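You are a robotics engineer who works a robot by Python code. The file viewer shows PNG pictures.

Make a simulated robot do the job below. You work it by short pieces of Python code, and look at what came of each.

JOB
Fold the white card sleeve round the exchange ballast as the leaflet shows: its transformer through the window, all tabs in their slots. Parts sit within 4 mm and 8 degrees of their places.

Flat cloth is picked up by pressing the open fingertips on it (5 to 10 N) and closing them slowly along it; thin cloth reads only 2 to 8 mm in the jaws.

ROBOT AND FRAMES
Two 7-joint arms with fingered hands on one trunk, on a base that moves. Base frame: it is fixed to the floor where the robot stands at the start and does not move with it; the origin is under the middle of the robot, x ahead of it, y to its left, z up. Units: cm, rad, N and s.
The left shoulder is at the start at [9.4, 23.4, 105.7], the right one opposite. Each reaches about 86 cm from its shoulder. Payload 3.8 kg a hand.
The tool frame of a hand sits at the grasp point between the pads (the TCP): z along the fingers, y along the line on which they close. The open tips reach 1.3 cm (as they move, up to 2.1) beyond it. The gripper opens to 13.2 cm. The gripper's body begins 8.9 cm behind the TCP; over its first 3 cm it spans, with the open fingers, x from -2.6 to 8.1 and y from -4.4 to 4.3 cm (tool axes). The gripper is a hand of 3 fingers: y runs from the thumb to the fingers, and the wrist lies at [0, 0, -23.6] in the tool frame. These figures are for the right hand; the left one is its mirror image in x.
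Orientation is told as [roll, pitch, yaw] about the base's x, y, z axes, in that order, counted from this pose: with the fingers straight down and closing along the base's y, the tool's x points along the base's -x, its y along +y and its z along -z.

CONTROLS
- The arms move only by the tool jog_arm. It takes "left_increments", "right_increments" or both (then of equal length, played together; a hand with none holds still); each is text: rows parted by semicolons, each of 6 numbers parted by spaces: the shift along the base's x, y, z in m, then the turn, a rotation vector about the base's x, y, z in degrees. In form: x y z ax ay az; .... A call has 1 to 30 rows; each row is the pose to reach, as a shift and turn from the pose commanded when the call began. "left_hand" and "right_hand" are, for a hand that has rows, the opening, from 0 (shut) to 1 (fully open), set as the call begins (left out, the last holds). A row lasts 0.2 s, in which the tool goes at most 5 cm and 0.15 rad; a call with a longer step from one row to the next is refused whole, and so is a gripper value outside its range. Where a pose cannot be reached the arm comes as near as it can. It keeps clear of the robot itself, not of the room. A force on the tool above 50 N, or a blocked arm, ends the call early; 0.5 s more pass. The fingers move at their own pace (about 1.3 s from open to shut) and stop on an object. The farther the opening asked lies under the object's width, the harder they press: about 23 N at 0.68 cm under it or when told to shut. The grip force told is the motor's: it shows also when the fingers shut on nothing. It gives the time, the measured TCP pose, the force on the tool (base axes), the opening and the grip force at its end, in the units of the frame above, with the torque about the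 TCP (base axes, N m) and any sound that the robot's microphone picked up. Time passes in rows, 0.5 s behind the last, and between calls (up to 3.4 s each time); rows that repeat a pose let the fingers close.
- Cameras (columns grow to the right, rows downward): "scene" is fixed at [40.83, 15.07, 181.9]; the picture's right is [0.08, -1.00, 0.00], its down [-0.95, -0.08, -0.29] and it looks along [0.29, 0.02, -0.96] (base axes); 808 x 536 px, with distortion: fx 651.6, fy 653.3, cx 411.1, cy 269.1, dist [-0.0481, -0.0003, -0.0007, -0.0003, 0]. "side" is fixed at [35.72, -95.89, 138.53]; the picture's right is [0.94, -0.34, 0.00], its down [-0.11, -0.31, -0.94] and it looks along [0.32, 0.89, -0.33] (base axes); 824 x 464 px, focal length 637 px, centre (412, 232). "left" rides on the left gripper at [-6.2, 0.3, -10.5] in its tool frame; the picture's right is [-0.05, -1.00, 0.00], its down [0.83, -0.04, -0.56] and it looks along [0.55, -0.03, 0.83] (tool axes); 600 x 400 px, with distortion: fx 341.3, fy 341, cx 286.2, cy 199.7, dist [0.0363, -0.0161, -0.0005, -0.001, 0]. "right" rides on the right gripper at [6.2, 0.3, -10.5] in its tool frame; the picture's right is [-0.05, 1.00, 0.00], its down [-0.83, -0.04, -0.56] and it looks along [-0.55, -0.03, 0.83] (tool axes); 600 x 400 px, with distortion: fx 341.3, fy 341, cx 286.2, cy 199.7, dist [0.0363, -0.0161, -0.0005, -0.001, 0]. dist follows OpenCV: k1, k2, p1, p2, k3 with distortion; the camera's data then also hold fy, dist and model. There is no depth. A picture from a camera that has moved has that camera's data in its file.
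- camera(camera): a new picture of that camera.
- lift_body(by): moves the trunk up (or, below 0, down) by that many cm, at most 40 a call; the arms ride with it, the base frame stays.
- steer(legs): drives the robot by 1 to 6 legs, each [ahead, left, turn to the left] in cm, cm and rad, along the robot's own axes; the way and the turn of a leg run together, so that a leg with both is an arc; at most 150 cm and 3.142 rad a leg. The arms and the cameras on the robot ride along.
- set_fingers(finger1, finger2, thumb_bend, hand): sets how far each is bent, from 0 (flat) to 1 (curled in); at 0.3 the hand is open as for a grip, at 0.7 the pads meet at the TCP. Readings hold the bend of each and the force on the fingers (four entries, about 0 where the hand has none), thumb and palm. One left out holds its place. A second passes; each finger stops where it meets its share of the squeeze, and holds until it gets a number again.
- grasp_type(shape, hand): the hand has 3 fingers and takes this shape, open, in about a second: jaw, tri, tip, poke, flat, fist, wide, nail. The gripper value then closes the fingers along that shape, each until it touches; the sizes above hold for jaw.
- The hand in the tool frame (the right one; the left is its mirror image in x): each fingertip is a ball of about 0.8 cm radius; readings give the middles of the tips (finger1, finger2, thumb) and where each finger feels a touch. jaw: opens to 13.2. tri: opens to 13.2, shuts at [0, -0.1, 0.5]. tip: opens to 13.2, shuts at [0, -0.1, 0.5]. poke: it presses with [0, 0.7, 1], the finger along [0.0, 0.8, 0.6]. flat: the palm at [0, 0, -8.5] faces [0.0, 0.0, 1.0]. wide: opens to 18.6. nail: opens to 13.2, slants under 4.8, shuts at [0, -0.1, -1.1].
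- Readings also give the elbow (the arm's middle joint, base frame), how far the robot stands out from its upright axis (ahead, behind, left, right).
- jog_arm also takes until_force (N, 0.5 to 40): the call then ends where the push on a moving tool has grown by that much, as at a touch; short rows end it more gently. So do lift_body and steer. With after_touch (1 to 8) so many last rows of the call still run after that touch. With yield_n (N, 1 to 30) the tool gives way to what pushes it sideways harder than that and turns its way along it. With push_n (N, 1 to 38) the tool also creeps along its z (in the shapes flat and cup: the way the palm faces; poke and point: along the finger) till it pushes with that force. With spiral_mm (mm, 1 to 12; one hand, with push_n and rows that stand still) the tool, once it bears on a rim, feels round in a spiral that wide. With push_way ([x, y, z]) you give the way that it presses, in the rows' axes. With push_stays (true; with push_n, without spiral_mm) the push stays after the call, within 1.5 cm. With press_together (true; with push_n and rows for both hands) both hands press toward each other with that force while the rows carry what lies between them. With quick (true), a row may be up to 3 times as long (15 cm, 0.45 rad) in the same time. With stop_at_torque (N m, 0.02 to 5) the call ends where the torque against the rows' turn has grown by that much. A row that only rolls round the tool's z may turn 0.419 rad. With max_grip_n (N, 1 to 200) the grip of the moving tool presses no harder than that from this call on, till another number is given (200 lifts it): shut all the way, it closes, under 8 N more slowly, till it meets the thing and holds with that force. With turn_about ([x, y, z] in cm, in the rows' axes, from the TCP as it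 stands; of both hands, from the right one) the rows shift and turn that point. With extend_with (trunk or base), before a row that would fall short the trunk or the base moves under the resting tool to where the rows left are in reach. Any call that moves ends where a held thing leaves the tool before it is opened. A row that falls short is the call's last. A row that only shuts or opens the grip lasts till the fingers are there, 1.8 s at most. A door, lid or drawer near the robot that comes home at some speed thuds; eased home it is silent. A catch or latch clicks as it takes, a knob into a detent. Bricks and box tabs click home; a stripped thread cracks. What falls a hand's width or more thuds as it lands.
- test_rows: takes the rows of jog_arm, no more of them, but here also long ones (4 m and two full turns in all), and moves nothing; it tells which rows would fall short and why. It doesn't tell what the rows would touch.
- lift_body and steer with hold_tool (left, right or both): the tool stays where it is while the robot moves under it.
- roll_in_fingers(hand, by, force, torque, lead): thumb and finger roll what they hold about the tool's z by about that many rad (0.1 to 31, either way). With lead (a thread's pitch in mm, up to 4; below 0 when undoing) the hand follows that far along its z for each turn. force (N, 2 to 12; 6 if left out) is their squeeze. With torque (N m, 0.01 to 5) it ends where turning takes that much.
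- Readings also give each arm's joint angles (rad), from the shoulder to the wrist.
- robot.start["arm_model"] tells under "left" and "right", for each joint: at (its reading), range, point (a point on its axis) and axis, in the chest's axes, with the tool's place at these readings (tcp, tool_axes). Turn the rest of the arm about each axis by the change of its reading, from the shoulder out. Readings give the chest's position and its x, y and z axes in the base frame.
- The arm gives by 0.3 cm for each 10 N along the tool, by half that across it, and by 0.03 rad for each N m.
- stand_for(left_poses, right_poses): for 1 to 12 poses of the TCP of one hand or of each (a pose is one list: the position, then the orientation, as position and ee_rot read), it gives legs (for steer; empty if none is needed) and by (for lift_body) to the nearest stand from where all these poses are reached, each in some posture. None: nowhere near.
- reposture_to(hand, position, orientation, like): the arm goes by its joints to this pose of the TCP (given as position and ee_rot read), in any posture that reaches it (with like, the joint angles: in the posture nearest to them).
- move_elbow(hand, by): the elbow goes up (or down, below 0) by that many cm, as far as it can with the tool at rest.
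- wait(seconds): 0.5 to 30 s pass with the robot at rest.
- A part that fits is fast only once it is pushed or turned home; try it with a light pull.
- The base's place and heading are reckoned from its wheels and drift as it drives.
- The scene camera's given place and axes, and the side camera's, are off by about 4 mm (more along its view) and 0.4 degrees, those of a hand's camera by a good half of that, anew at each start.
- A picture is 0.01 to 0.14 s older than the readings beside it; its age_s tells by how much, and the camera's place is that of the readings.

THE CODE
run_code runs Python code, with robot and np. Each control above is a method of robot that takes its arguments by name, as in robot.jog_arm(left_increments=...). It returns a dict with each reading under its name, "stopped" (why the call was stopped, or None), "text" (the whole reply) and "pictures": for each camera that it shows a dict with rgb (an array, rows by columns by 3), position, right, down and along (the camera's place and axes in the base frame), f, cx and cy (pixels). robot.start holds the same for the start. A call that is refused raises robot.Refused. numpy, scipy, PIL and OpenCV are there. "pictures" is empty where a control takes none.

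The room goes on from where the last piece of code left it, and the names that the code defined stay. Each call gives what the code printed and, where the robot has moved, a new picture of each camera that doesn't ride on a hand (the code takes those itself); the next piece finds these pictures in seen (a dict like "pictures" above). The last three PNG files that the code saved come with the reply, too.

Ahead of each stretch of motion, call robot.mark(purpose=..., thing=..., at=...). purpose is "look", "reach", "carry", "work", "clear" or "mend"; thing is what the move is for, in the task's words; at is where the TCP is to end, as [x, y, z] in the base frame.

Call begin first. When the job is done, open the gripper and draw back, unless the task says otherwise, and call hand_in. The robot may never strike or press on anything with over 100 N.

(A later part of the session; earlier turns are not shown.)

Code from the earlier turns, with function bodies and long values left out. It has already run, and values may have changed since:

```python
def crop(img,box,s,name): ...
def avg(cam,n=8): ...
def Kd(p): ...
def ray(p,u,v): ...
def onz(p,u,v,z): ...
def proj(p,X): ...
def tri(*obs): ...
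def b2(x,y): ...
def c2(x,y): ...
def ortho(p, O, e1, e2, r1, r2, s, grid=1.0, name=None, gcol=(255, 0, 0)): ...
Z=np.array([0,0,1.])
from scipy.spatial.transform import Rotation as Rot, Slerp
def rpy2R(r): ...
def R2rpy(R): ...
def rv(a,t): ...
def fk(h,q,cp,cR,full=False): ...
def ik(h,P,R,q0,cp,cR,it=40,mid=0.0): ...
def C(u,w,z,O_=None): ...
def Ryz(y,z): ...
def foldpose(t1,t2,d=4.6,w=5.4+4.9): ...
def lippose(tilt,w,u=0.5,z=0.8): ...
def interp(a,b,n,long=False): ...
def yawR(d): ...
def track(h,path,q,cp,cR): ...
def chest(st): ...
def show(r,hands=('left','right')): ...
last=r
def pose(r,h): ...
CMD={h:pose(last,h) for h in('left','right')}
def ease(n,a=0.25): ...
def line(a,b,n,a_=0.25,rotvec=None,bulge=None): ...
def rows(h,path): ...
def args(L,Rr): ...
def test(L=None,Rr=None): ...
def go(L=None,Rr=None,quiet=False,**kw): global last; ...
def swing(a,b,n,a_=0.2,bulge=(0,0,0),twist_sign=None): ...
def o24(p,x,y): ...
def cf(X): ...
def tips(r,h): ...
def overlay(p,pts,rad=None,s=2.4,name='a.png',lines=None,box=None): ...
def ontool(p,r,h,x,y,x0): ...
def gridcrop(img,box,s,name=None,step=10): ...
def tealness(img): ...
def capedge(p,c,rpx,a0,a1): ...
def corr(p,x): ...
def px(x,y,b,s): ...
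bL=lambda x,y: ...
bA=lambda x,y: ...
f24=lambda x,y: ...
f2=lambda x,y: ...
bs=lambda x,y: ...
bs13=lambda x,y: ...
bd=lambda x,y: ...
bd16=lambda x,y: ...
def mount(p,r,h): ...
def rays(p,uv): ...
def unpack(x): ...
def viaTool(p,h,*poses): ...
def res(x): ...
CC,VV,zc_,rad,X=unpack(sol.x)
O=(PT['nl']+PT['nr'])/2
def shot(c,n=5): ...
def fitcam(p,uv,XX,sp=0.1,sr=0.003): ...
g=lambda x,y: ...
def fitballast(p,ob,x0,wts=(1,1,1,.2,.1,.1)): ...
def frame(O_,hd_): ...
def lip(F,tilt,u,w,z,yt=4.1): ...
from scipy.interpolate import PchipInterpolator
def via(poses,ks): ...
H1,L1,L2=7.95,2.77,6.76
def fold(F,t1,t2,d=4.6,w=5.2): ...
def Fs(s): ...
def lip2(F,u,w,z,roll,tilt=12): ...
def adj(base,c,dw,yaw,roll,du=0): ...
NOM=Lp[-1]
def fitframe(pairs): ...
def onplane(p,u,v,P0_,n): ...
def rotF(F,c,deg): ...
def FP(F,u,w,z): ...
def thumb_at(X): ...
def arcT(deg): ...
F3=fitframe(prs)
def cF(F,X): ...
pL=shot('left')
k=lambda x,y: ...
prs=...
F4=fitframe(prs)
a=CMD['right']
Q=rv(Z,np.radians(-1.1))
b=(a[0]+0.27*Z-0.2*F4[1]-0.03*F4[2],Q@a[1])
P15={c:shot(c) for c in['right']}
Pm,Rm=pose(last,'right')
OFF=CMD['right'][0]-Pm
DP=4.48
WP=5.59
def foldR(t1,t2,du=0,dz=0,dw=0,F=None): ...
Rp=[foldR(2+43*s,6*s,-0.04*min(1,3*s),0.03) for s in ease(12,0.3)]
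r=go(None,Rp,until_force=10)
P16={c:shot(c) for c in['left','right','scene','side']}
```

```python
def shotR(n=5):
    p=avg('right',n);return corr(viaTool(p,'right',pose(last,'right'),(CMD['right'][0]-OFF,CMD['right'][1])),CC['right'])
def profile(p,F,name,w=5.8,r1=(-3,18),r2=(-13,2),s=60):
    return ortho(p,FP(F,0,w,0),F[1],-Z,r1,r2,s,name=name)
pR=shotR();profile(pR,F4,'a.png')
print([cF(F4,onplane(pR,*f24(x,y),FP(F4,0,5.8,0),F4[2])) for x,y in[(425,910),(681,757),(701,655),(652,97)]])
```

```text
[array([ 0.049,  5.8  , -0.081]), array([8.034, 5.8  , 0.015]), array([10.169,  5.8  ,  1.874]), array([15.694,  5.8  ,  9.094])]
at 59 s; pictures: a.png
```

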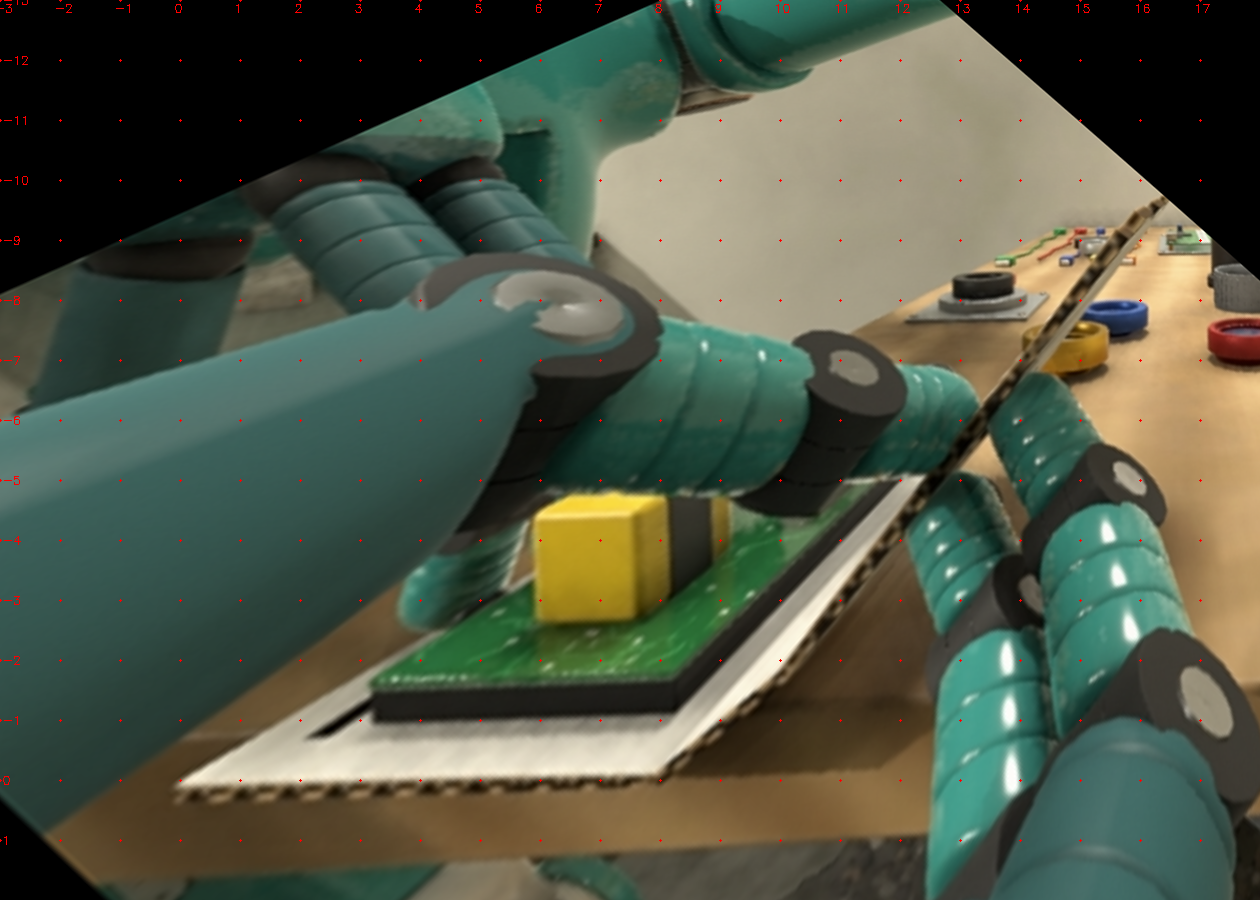

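```python
def angs(tot):
    t1=float(PchipInterpolator([51,75,100,120,180],[45,68,86,90,90])(tot));return t1,tot-t1
Rp=[]
for s in ease(16,0.25):
    t1,t2=angs(51+(122-51)*s);Rp.append(foldR(t1,t2,-0.04,0.03+0.02*s))
r=go(None,Rp,until_force=12);show(r,['left'])
P17={c:shot(c) for c in['left','scene','side']};pR=shotR();P17['right']=pR
crop(P17['side']['rgb'],(340,230,540,380),6,'b.png')
profile(pR,F4,'a.png',r1=(-4,14))
crop(P17['left']['rgb'],(0,0,300,320),3,'c.png')
```

```text
right err [ 0.038 -0.308 -0.168] [-0.104 -0.266 -0.06 ]
t 63.1 stopped None
right pos [69.58, -4.93, 91.86] rot [1.566, 1.008, 0.162] F [-1.0, -0.8, 1.2] M [0.06, 0.08, 0.01] gap 0.04 grip 15.2
   tips [[1.2, 0.82, 0.53], [-1.2, 0.6, 0.56], [0.04, -0.8, 0.29]] ff [8.7, 5.4, 0.1, 0.0, 13.9, 0.0] q [0.745, 0.663, 0.227, 1.772, 2.171, -1.524, -0.051]
  > left_still pressing with: 8
  > left_touch: [[-1.3, 4.29, 1.45], -, -]
  > right_touch: [[1.17, 0.28, 0.5], [-1.09, -0.02, 0.49], [-0.05, -0.26, 0.31]]
  > right joints allow a turn about the tool's z of: [3.491, -3.142]
t 63.1 stopped None
left pos [59.65, -1.83, 85.83] rot [0.229, 0.004, -1.465] F [-1.3, 0.4, 7.2] M [-0.07, -0.31, 0.02] gap 6.53 grip 0.0
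   tips [[-1.22, 4.07, 0.5], [1.2, 4.03, 0.56], [-0.04, -4.17, 0.36]] ff [6.6, 0.1, 0.0, 0.0, 0.0, 0.1] q [2.285, 0.347, -1.393, 1.878, -1.607, 1.545, -1.091]
  > left_still pressing with: 8
  > left_touch: [[-1.3, 4.29, 1.45], -, -]
  > right_touch: [[1.17, 0.28, 0.5], [-1.09, -0.02, 0.49], [-0.05, -0.26, 0.31]]
  > right joints allow a turn about the tool's z of: [3.491, -3.142]
at 63 s; pictures: scene, side, b.png, a.png, c.png
```

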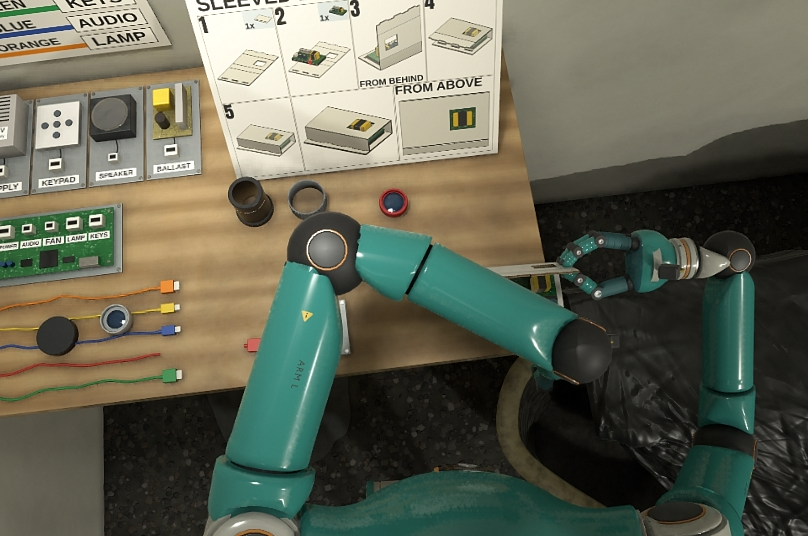

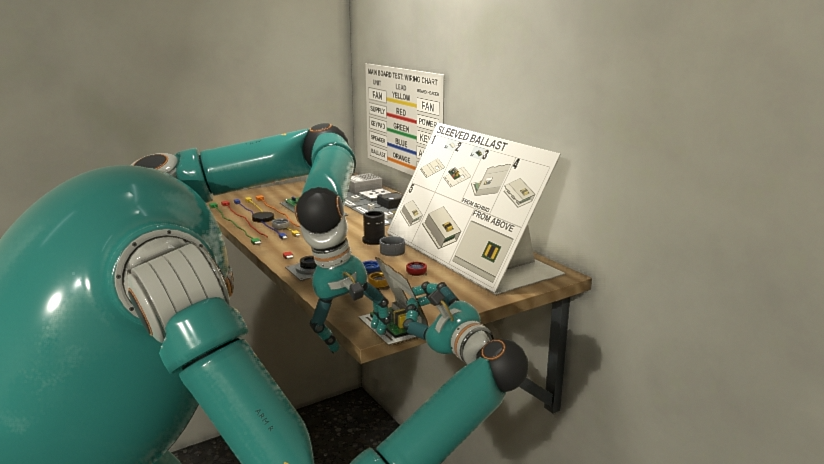

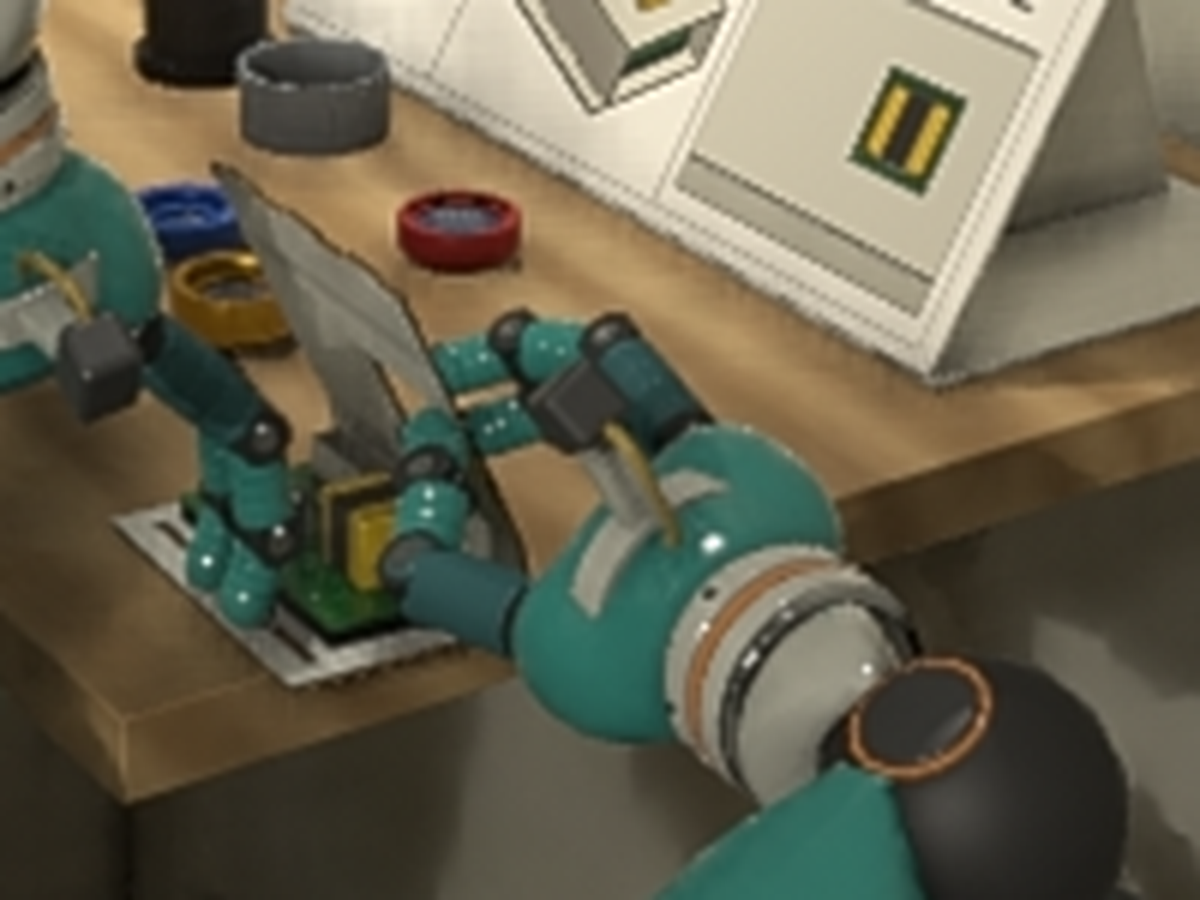

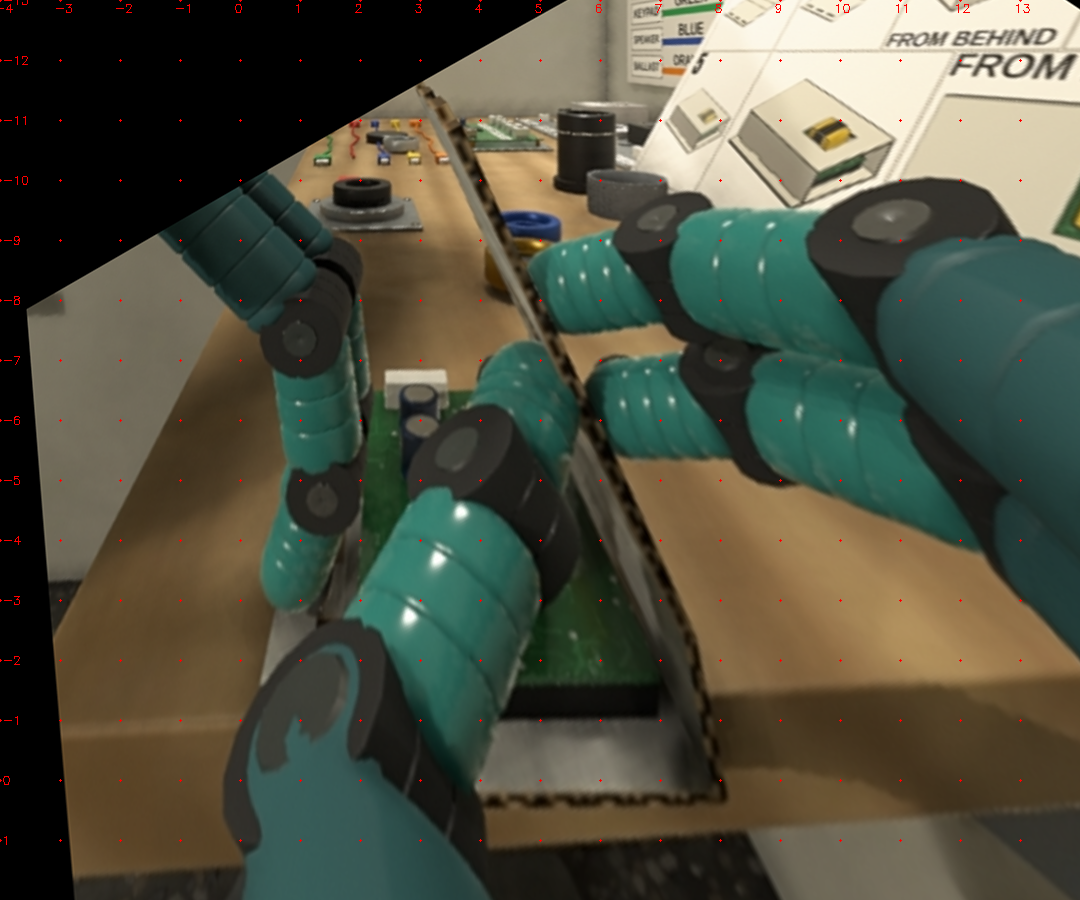

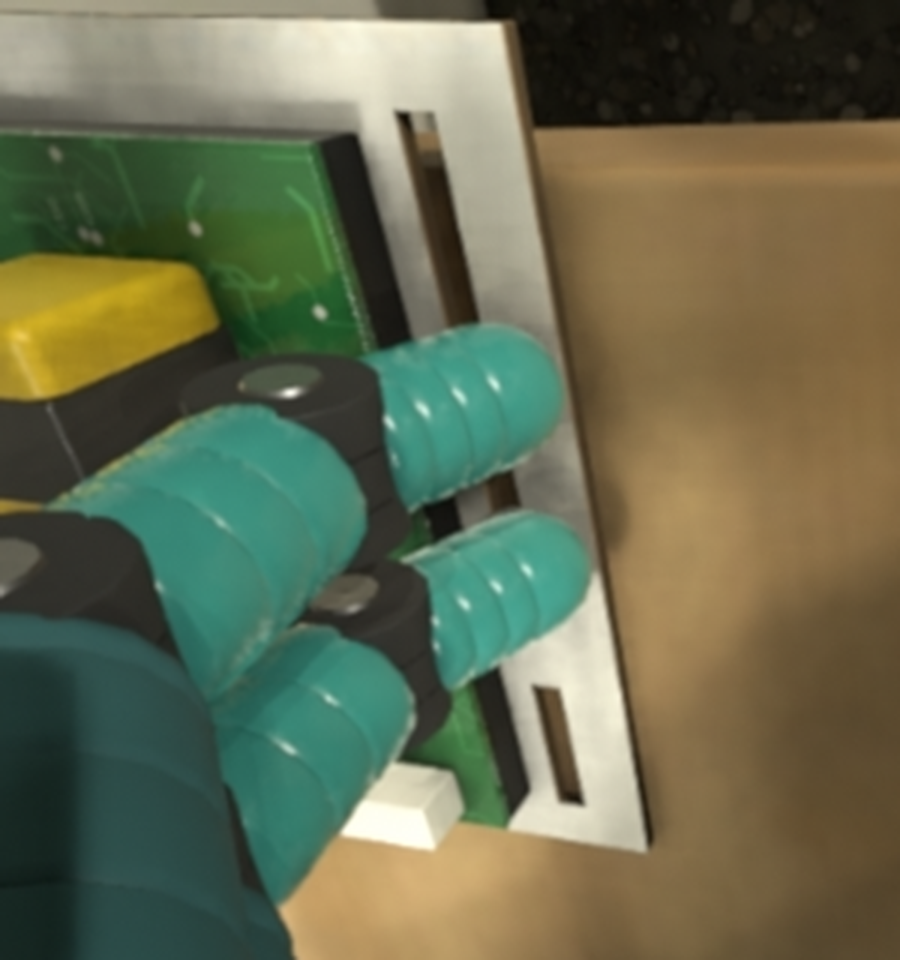

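```python
def foldL(t1,t2,lead,du=0,dz=0,dw=0,F=None):
    F=F or F4;P,R=foldR(t1,t2,du,dz,dw,F);return P,rv(F[2],np.radians(lead))@R
a=CMD['right'];b=foldL(89,42,7,0.0,0.0)
print(cF(F4,a[0]-OFF),cF(F4,b[0]-OFF),np.degrees(Rot.from_matrix(b[1]@a[1].T).as_rotvec()))
Rp=line(a,b,7,0.35,bulge=[-0.03,0,0.03])+[b]*3
r=go(None,Rp,until_force=12);show(r,['left'])
pR=shotR();profile(pR,F4,'a.png',r1=(-4,14))
crop(shot('side')['rgb'],(340,230,540,380),6,'b.png')
```

```text
[5.57 5.59 6.55] [5.089 5.59  6.087] [  2.661 -15.777   0.   ]
right err [-0.108 -0.328 -0.085] [ 0.303  0.049 -0.397]
t 65.5 stopped None
right pos [68.96, -5.03, 91.48] rot [1.578, 0.733, 0.165] F [-2.8, -1.3, 2.5] M [0.04, 0.08, 0.05] gap 0.01 grip 15.2
   tips [[1.24, 0.83, 0.57], [-1.16, 0.48, 0.5], [0.03, -0.74, 0.36]] ff [10.1, 4.2, 0.1, 0.0, 14.6, 0.0] q [0.735, 0.607, 0.272, 1.785, 2.135, -1.566, -0.307]
  > left_mean force: [-0.43, 0.35, 8.33]
  > left_still pressing with: 8
  > left_touch: [[-1.45, 4.37, 1.35], [1.01, 4.14, 1.38], -]
  > right_mean force: [-2.58, -1.22, 3.28]
  > right_touch: [[1.38, 0.35, 0.65], [-0.99, -0.11, 0.39], [-0.08, -0.26, 0.45]]
  > right joints allow a turn about the tool's z of: [3.84, -2.793]
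t 65.5 stopped None
left pos [59.65, -1.84, 85.81] rot [0.231, 0.008, -1.463] F [0.1, 0.9, 9.2] M [0.05, -0.33, 0.04] gap 6.61 grip 0.0
   tips [[-1.19, 4.23, 0.51], [1.2, 4.07, 0.44], [-0.04, -4.17, 0.36]] ff [2.5, 5.8, 0.0, 0.0, 0.0, 0.0] q [2.285, 0.346, -1.395, 1.876, -1.609, 1.546, -1.089]
  > left_mean force: [-0.43, 0.35, 8.33]
  > left_still pressing with: 8
  > left_touch: [[-1.45, 4.37, 1.35], [1.01, 4.14, 1.38], -]
  > right_mean force: [-2.58, -1.22, 3.28]
  > right_touch: [[1.38, 0.35, 0.65], [-0.99, -0.11, 0.39], [-0.08, -0.26, 0.45]]
  > right joints allow a turn about the tool's z of: [3.84, -2.793]
at 66 s; pictures: scene, side, a.png, b.png
```

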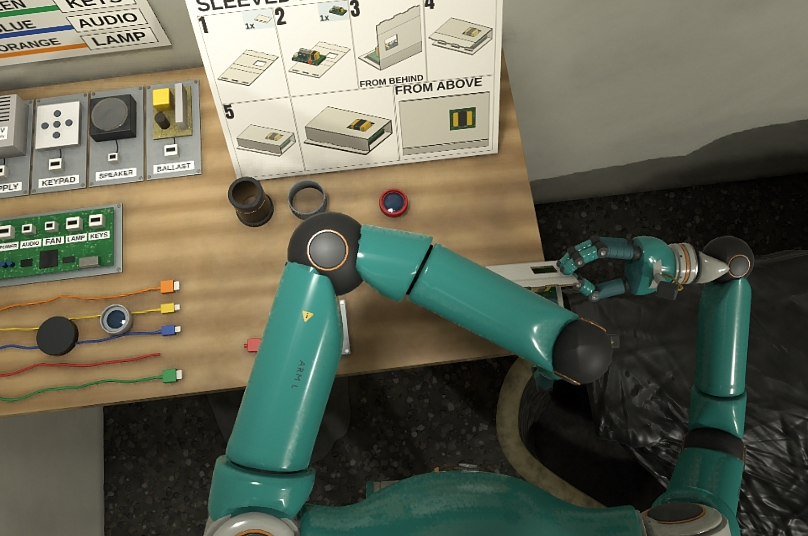

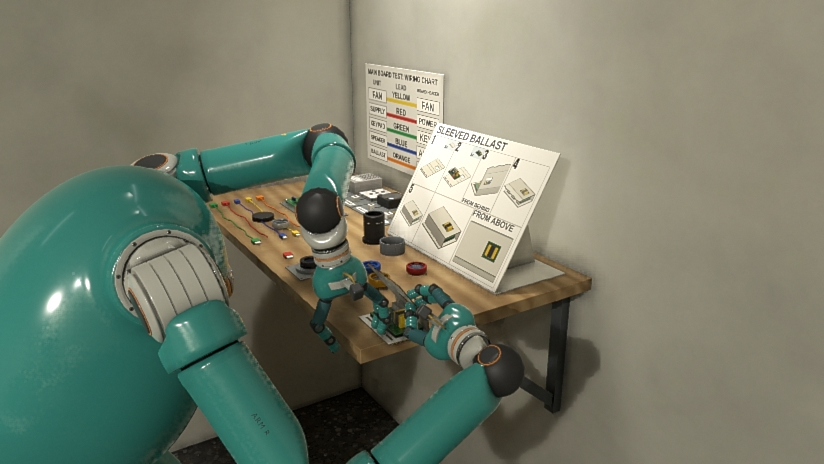

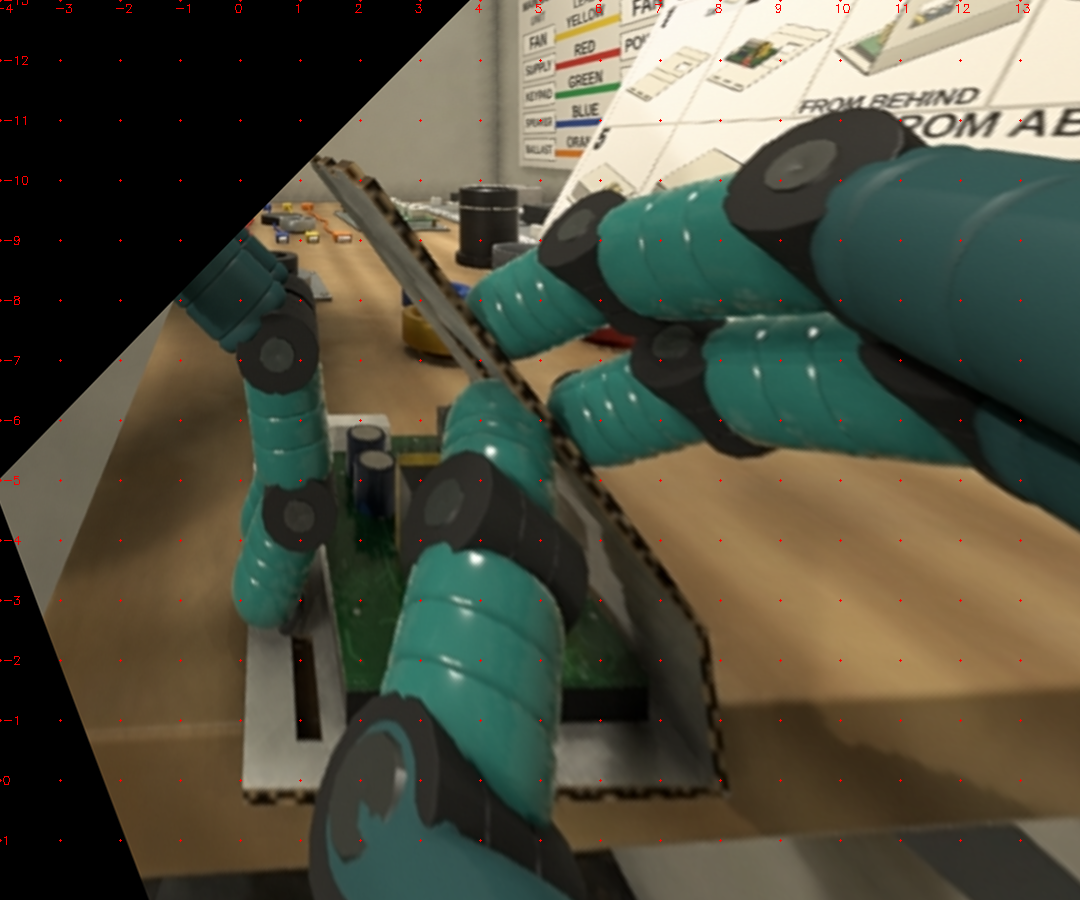

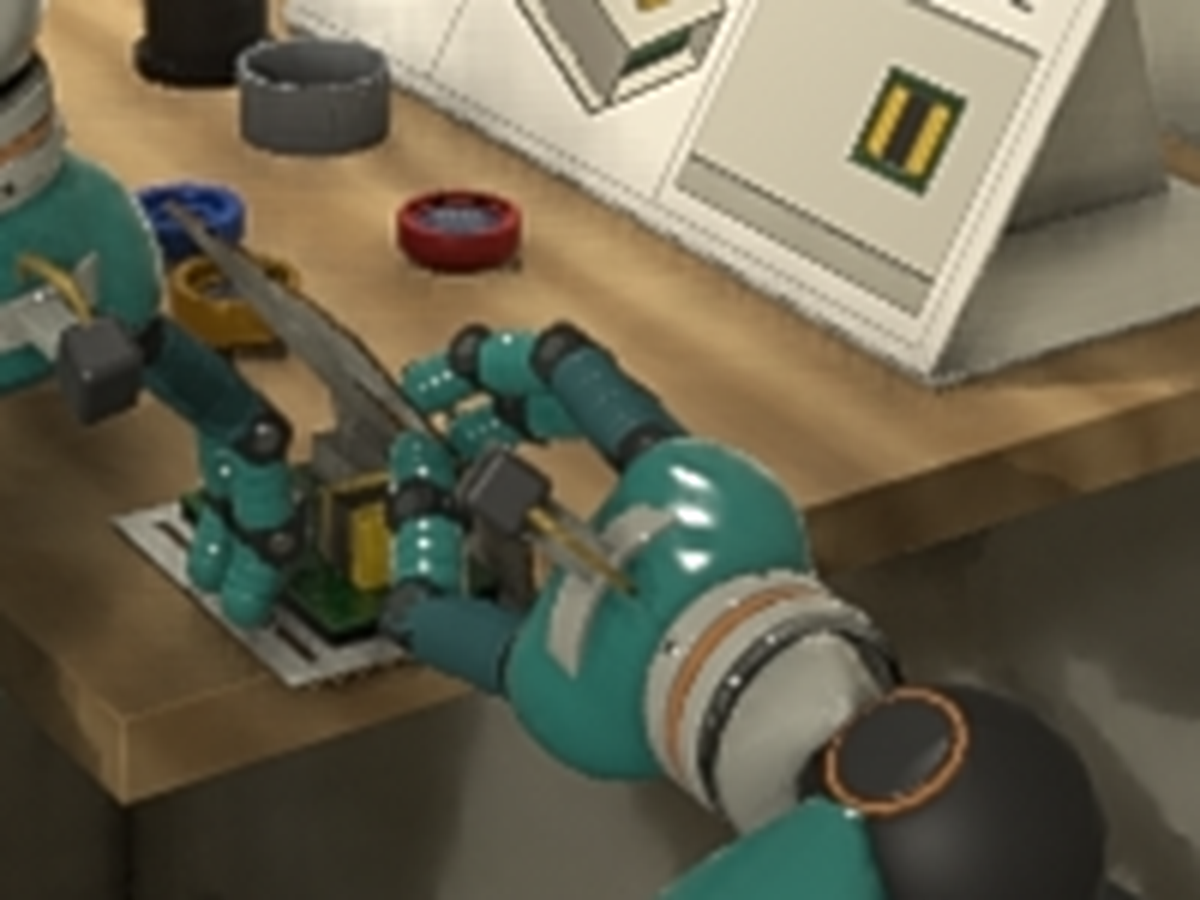

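```python
def relR(du,dz,rot,dw=0,F=None):
    F=F or F4;a=CMD['right'];return a[0]+du*F[1]+dz*Z+dw*F[2],rv(F[2],np.radians(rot))@a[1]
b=relR(0.24,-0.30,5)
r=go(None,line(CMD['right'],b,4,0.4)+[b]*3,until_force=8);show(r,['left'])
pR=shotR();profile(pR,F4,'a.png',r1=(-4,14))
crop(shot('left')['rgb'],(0,0,300,320),3,'c.png')
```

```text
right err [ 0.085 -0.308 -0.065] [ 0.278  0.061 -0.049]
t 67.1 stopped None
right pos [69.39, -4.97, 91.2] rot [1.577, 0.646, 0.17] F [-3.4, 0.5, 3.2] M [-0.01, 0.13, 0.0] gap 0.01 grip 14.9
   tips [[1.15, 0.87, 0.56], [-1.16, 0.48, 0.5], [0.03, -0.74, 0.36]] ff [10.3, 4.2, 0.1, 0.1, 15.0, 0.0] q [0.747, 0.593, 0.276, 1.766, 2.122, -1.587, -0.398]
  > left_mean force: [-0.11, 0.17, 7.92]
  > left_still pressing with: 8
  > left_touch: [[-1.35, 4.2, 1.41], [0.97, 4.18, 1.43], -]
  > right_mean force: [-2.72, -0.52, 2.74]
  > right_touch: [[1.2, 0.39, 0.44], [-0.94, -0.1, 0.53], [-0.1, -0.22, 0.4]]
  > right joints allow a turn about the tool's z of: [4.014, -2.793]
t 67.1 stopped None
left pos [59.66, -1.85, 85.81] rot [0.23, 0.006, -1.461] F [-0.6, 0.6, 8.2] M [-0.02, -0.42, 0.03] gap 6.56 grip 0.1
   tips [[-1.15, 4.13, 0.5], [1.2, 4.07, 0.44], [-0.04, -4.17, 0.36]] ff [5.5, 2.6, 0.0, 0.1, 0.0, 0.0] q [2.285, 0.346, -1.395, 1.876, -1.609, 1.546, -1.089]
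  > left_mean force: [-0.11, 0.17, 7.92]
  > left_still pressing with: 8
  > left_touch: [[-1.35, 4.2, 1.41], [0.97, 4.18, 1.43], -]
  > right_mean force: [-2.72, -0.52, 2.74]
  > right_touch: [[1.2, 0.39, 0.44], [-0.94, -0.1, 0.53], [-0.1, -0.22, 0.4]]
  > right joints allow a turn about the tool's z of: [4.014, -2.793]
at 67 s; pictures: scene, side, a.png, c.png
```

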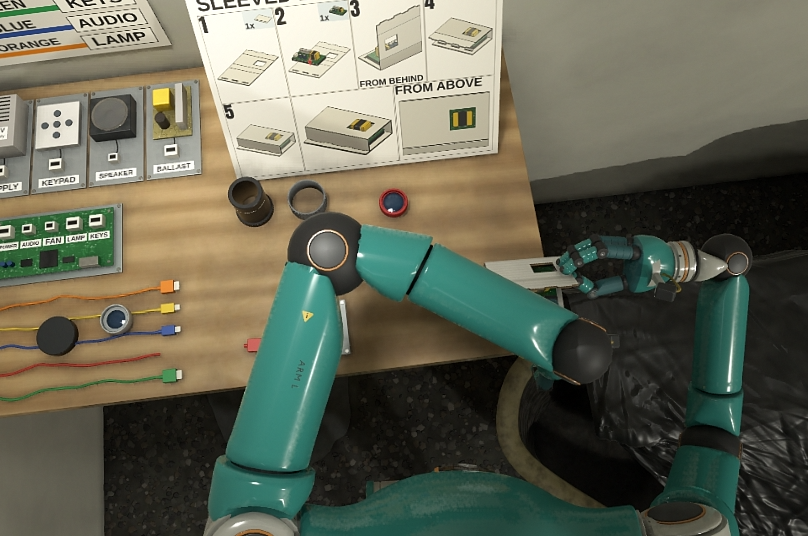

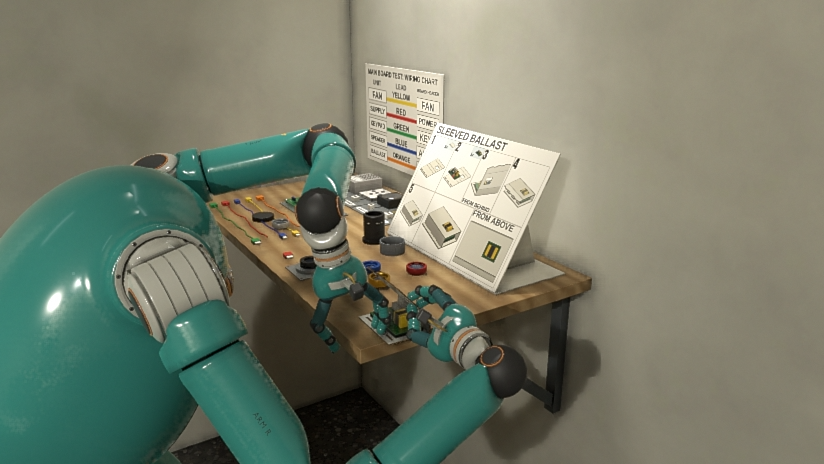

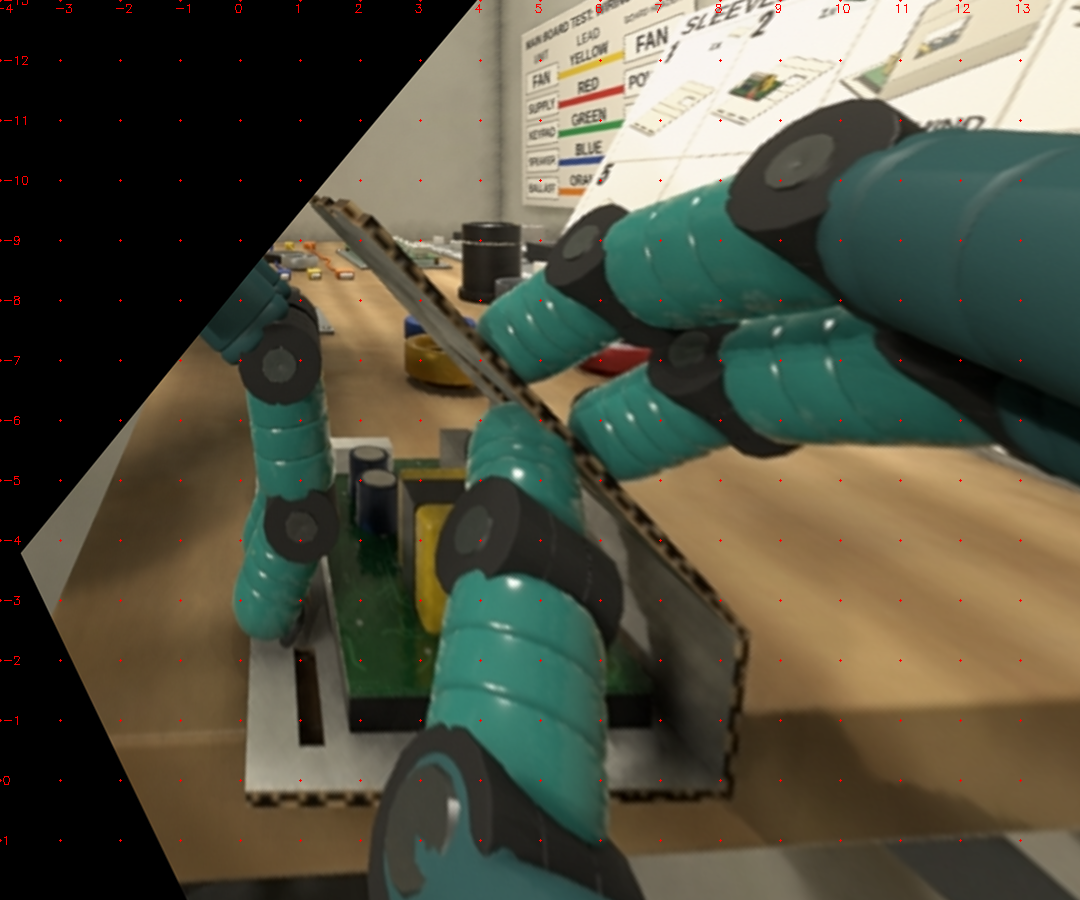

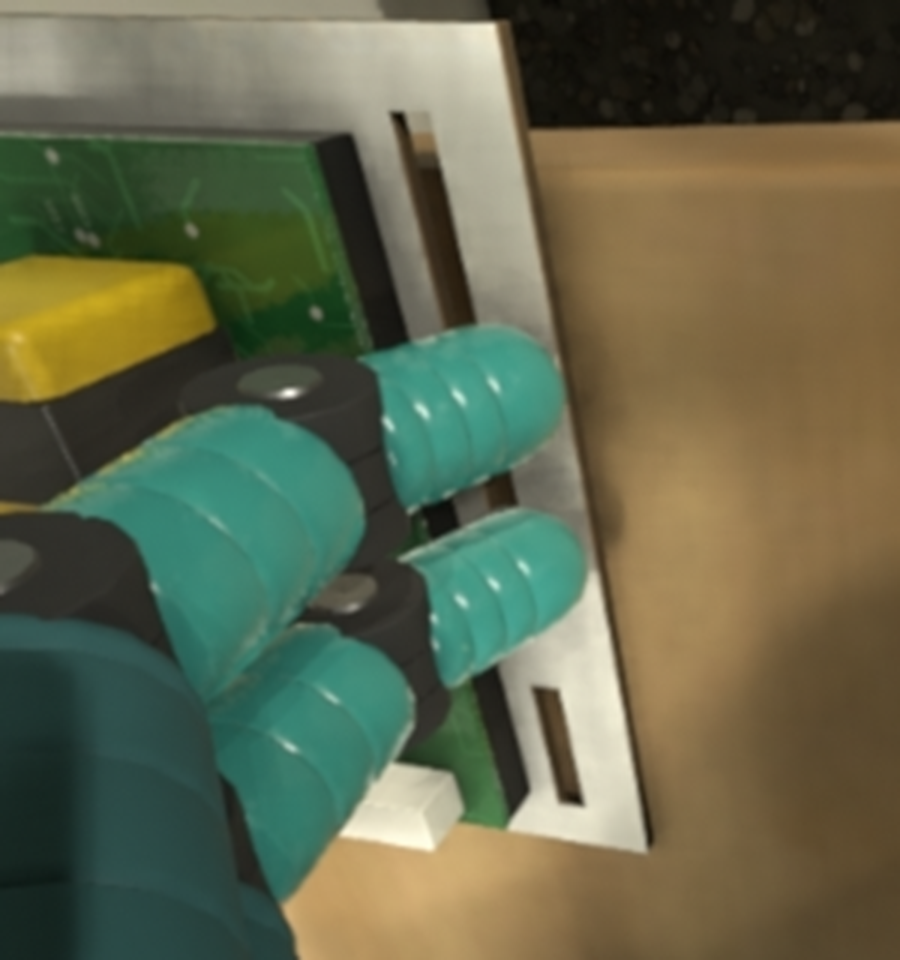

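```python
def pinchuz(t1,a): return np.array([L1*np.cos(np.radians(t1))+DP*np.cos(np.radians(a)),L1*np.sin(np.radians(t1))+DP*np.sin(np.radians(a))])
p0=pinchuz(84,132.5);Rp=[]
sv=np.r_[np.zeros(6),ease(12,0.3),np.ones(6)]
for i,s in enumerate(sv):
    d=pinchuz(84+5*min(1,2*s),132.5+25.5*s)-p0+np.array([-0.07,0.06])*min(1,(i+1)/2)
    Rp.append(relR(d[0],d[1],(25.5-2)*s))
Pl,Rl=pose(last,'left');CMD['left']=(Pl+np.array([0,-0.1,-0.25]),NOM[1]);a=CMD['left']
WL=1.8
def grasp(u,z,tilt=0,w=WL,F=None):
    F=F or F4;t=np.radians(tilt);return FP(F,u,w,z),Ryz(np.cos(t)*F[1]+np.sin(t)*Z,np.sin(t)*F[1]-np.cos(t)*Z)
k1=(a[0]+0.9*Z-0.15*F4[1],a[1]);k2=lip(F4,7,-2.2,1.3,3.0);k3=lip(F4,0,-2.6,1.5,9.6);k4=lip(F4,-4,2.5,WL,10.6);k5=grasp(3.3,8.6,-8)
Lp=via([a,k1,k2,k3,k4,k5],[0,2,5,12,18,24])
for (P,R),s in zip(Lp,sv):
    an=np.radians(132.5+25.5*s);print(cF(F4,P+R@[0,4.1,.5]).round(1),cF(F4,P+R@[0,5.3,-4.7]).round(1),cF(F4,P+R@[0,-4.15,.4]).round(1),'tip',np.round([8.2+9.65*np.cos(an),2.55+9.65*np.sin(an)],1))
test(Lp,Rp)
```

```text
[0.4 1.2 0.9] [0.5 1.3 6.3] [-7.7  0.7 -0.7] tip [1.7 9.7]
[0.3 1.2 1.5] [0.4 1.3 6.8] [-7.8  0.7 -0.1] tip [1.7 9.7]
[-0.4  1.3  2. ] [-0.2  1.3  7.3] [-8.5  0.9  0.5] tip [1.7 9.7]
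[-1.5  1.3  2.4] [-1.1  1.3  7.8] [-9.7  1.1  1.3] tip [1.7 9.7]
[-2.2  1.3  3. ] [-1.6  1.3  8.3] [-10.4   1.3   2.1] tip [1.7 9.7]
[-2.3  1.4  3.8] [-1.6  1.3  9.1] [-10.5   1.4   3.1] tip [1.7 9.7]
[-2.4  1.4  4.9] [-1.6  1.4 10.1] [-10.6   1.4   4.3] tip [1.6 9.6]
[-2.5  1.4  6. ] [-1.6  1.4 11.3] [-10.7   1.4   5.6] tip [1.5 9.5]
[-2.5  1.5  7.2] [-1.6  1.5 12.4] [-10.8   1.5   6.9] tip [1.2 9.2]
[-2.6  1.5  8.3] [-1.5  1.5 13.5] [-10.8   1.5   8.1] tip [0.9 8.9]
[-2.6  1.5  9.1] [-1.5  1.5 14.3] [-10.8   1.5   9.1] tip [0.6 8.5]
[-2.6  1.5  9.6] [-1.4  1.5 14.8] [-10.8   1.5   9.7] tip [0.3 8. ]
[-2.3  1.5  9.9] [-1.1  1.5 15.1] [-10.6   1.5  10.1] tip [-0.   7.6]
[-1.6  1.6 10.1] [-0.3  1.6 15.3] [-9.9  1.6 10.4] tip [-0.3  7.2]
[-0.7  1.6 10.4] [ 0.7  1.6 15.5] [-8.9  1.6 10.8] tip [-0.5  6.7]
[ 0.4  1.7 10.5] [ 1.9  1.7 15.6] [-7.8  1.7 11. ] tip [-0.6  6.4]
[ 1.5  1.8 10.6] [ 3.1  1.8 15.7] [-6.7  1.8 11.2] tip [-0.7  6.2]
[ 2.5  1.8 10.6] [ 4.1  1.8 15.7] [-5.7  1.8 11.3] tip [-0.7  6.2]
[ 3.4  1.8 10.3] [ 5.1  1.8 15.4] [-4.8  1.8 11.1] tip [-0.7  6.2]
[4.5 1.8 9.8] [ 6.2  1.8 14.8] [-3.7  1.8 10.7] tip [-0.7  6.2]
[5.5 1.8 9. ] [ 7.3  1.8 14.1] [-2.7  1.8 10.1] tip [-0.7  6.2]
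[6.4 1.8 8.3] [ 8.3  1.8 13.3] [-1.8  1.8  9.4] tip [-0.7  6.2]
[7.1 1.8 7.8] [ 8.9  1.8 12.7] [-1.1  1.8  9. ] tip [-0.7  6.2]
[7.3 1.8 7.5] [ 9.2  1.8 12.5] [-0.9  1.8  8.8] tip [-0.7  6.2]
every row is in reach
left fingertips at the last pose, as now bent (base frame): [[70.8, -2.0, 92.7], [70.4, 0.4, 92.7], [62.5, -2.2, 93.9]]
right fingertips at the last pose, as now bent (base frame): [[66.9, -4.8, 90.7], [69.1, -4.5, 89.7], [67.7, -4.8, 88.7]]
at 67 s; pictures: scene, side
```

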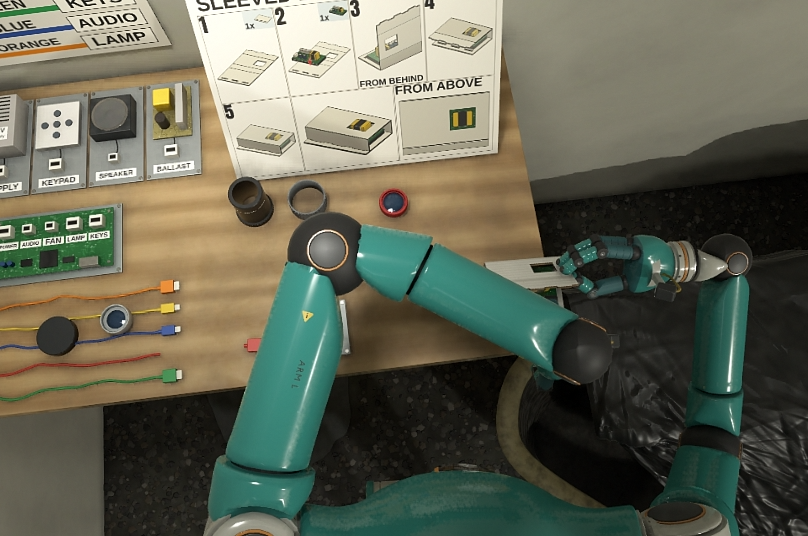

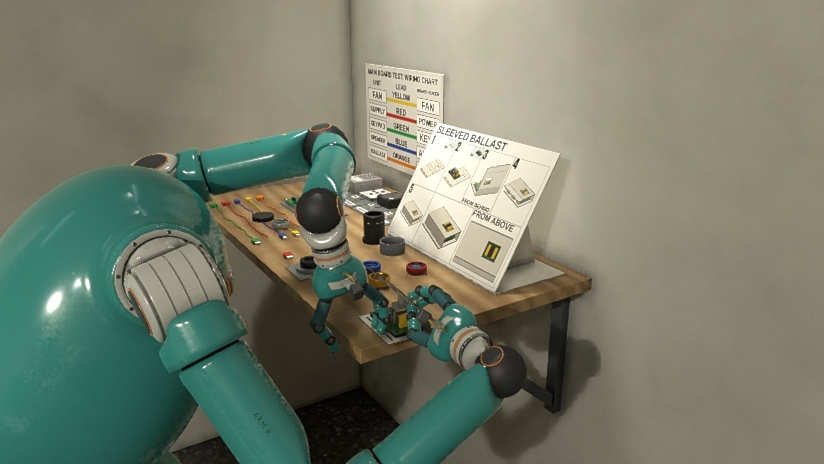

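```python
robot.mark(purpose="work",thing="white card sleeve",at=(Rp[-1][0]-OFF).round(1).tolist())
r=go(Lp+[Lp[-1]]*2,Rp+[Rp[-1]]*2)
pR=shotR();profile(pR,F4,'a.png',r1=(-4,12),r2=(-10,2),s=80)
pL=shot('left');crop(pL['rgb'],(0,0,600,400),2.4,'b.png')
crop(pR['rgb'],(0,0,600,400),2.4,'c.png')
```

```text
left err [ 0.058  0.039 -0.161] [ 0.337 -0.619  0.038]
right err [ 0.184 -0.289 -0.015] [ 0.465  0.331 -0.532]
t 72.5 stopped None
left pos [66.7, -1.56, 93.76] rot [-0.128, 0.004, -1.403] F [0.2, -0.5, -0.3] M [-0.01, -0.01, 0.01] gap 6.54 grip 0.2
   tips [[-1.15, 4.13, 0.5], [1.2, 4.07, 0.44], [-0.04, -4.17, 0.36]] ff [0.1, 0.0, 0.1, 0.1, 0.0, 0.0] q [2.253, 0.375, -1.19, 1.358, -1.299, 1.731, -1.538]
right pos [68.07, -5.19, 89.7] rot [1.58, 0.24, 0.16] F [2.6, -1.8, 6.5] M [0.05, 0.21, 0.03] gap 0.01 grip 14.9
   tips [[1.26, 1.11, 0.54], [-1.25, 0.67, 0.54], [0.02, -0.69, 0.29]] ff [14.6, 4.8, 0.1, 0.0, 11.7, 0.0] q [0.709, 0.513, 0.337, 1.799, 2.068, -1.646, -0.796]
  > left_mean force: [0.18, -0.12, 0.12]
  > right_mean force: [2.37, -1.55, 7.65]
  > right_touch: [[1.28, 0.58, 0.59], [-1.03, 0.06, 0.51], [-0.1, 0.08, 0.28]]
  > left joints allow a turn about the tool's z of: [1.396, -5.061]
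  > right joints allow a turn about the tool's z of: [4.363, -2.269]
at 73 s; pictures: scene, side, a.png, b.png, c.png
```

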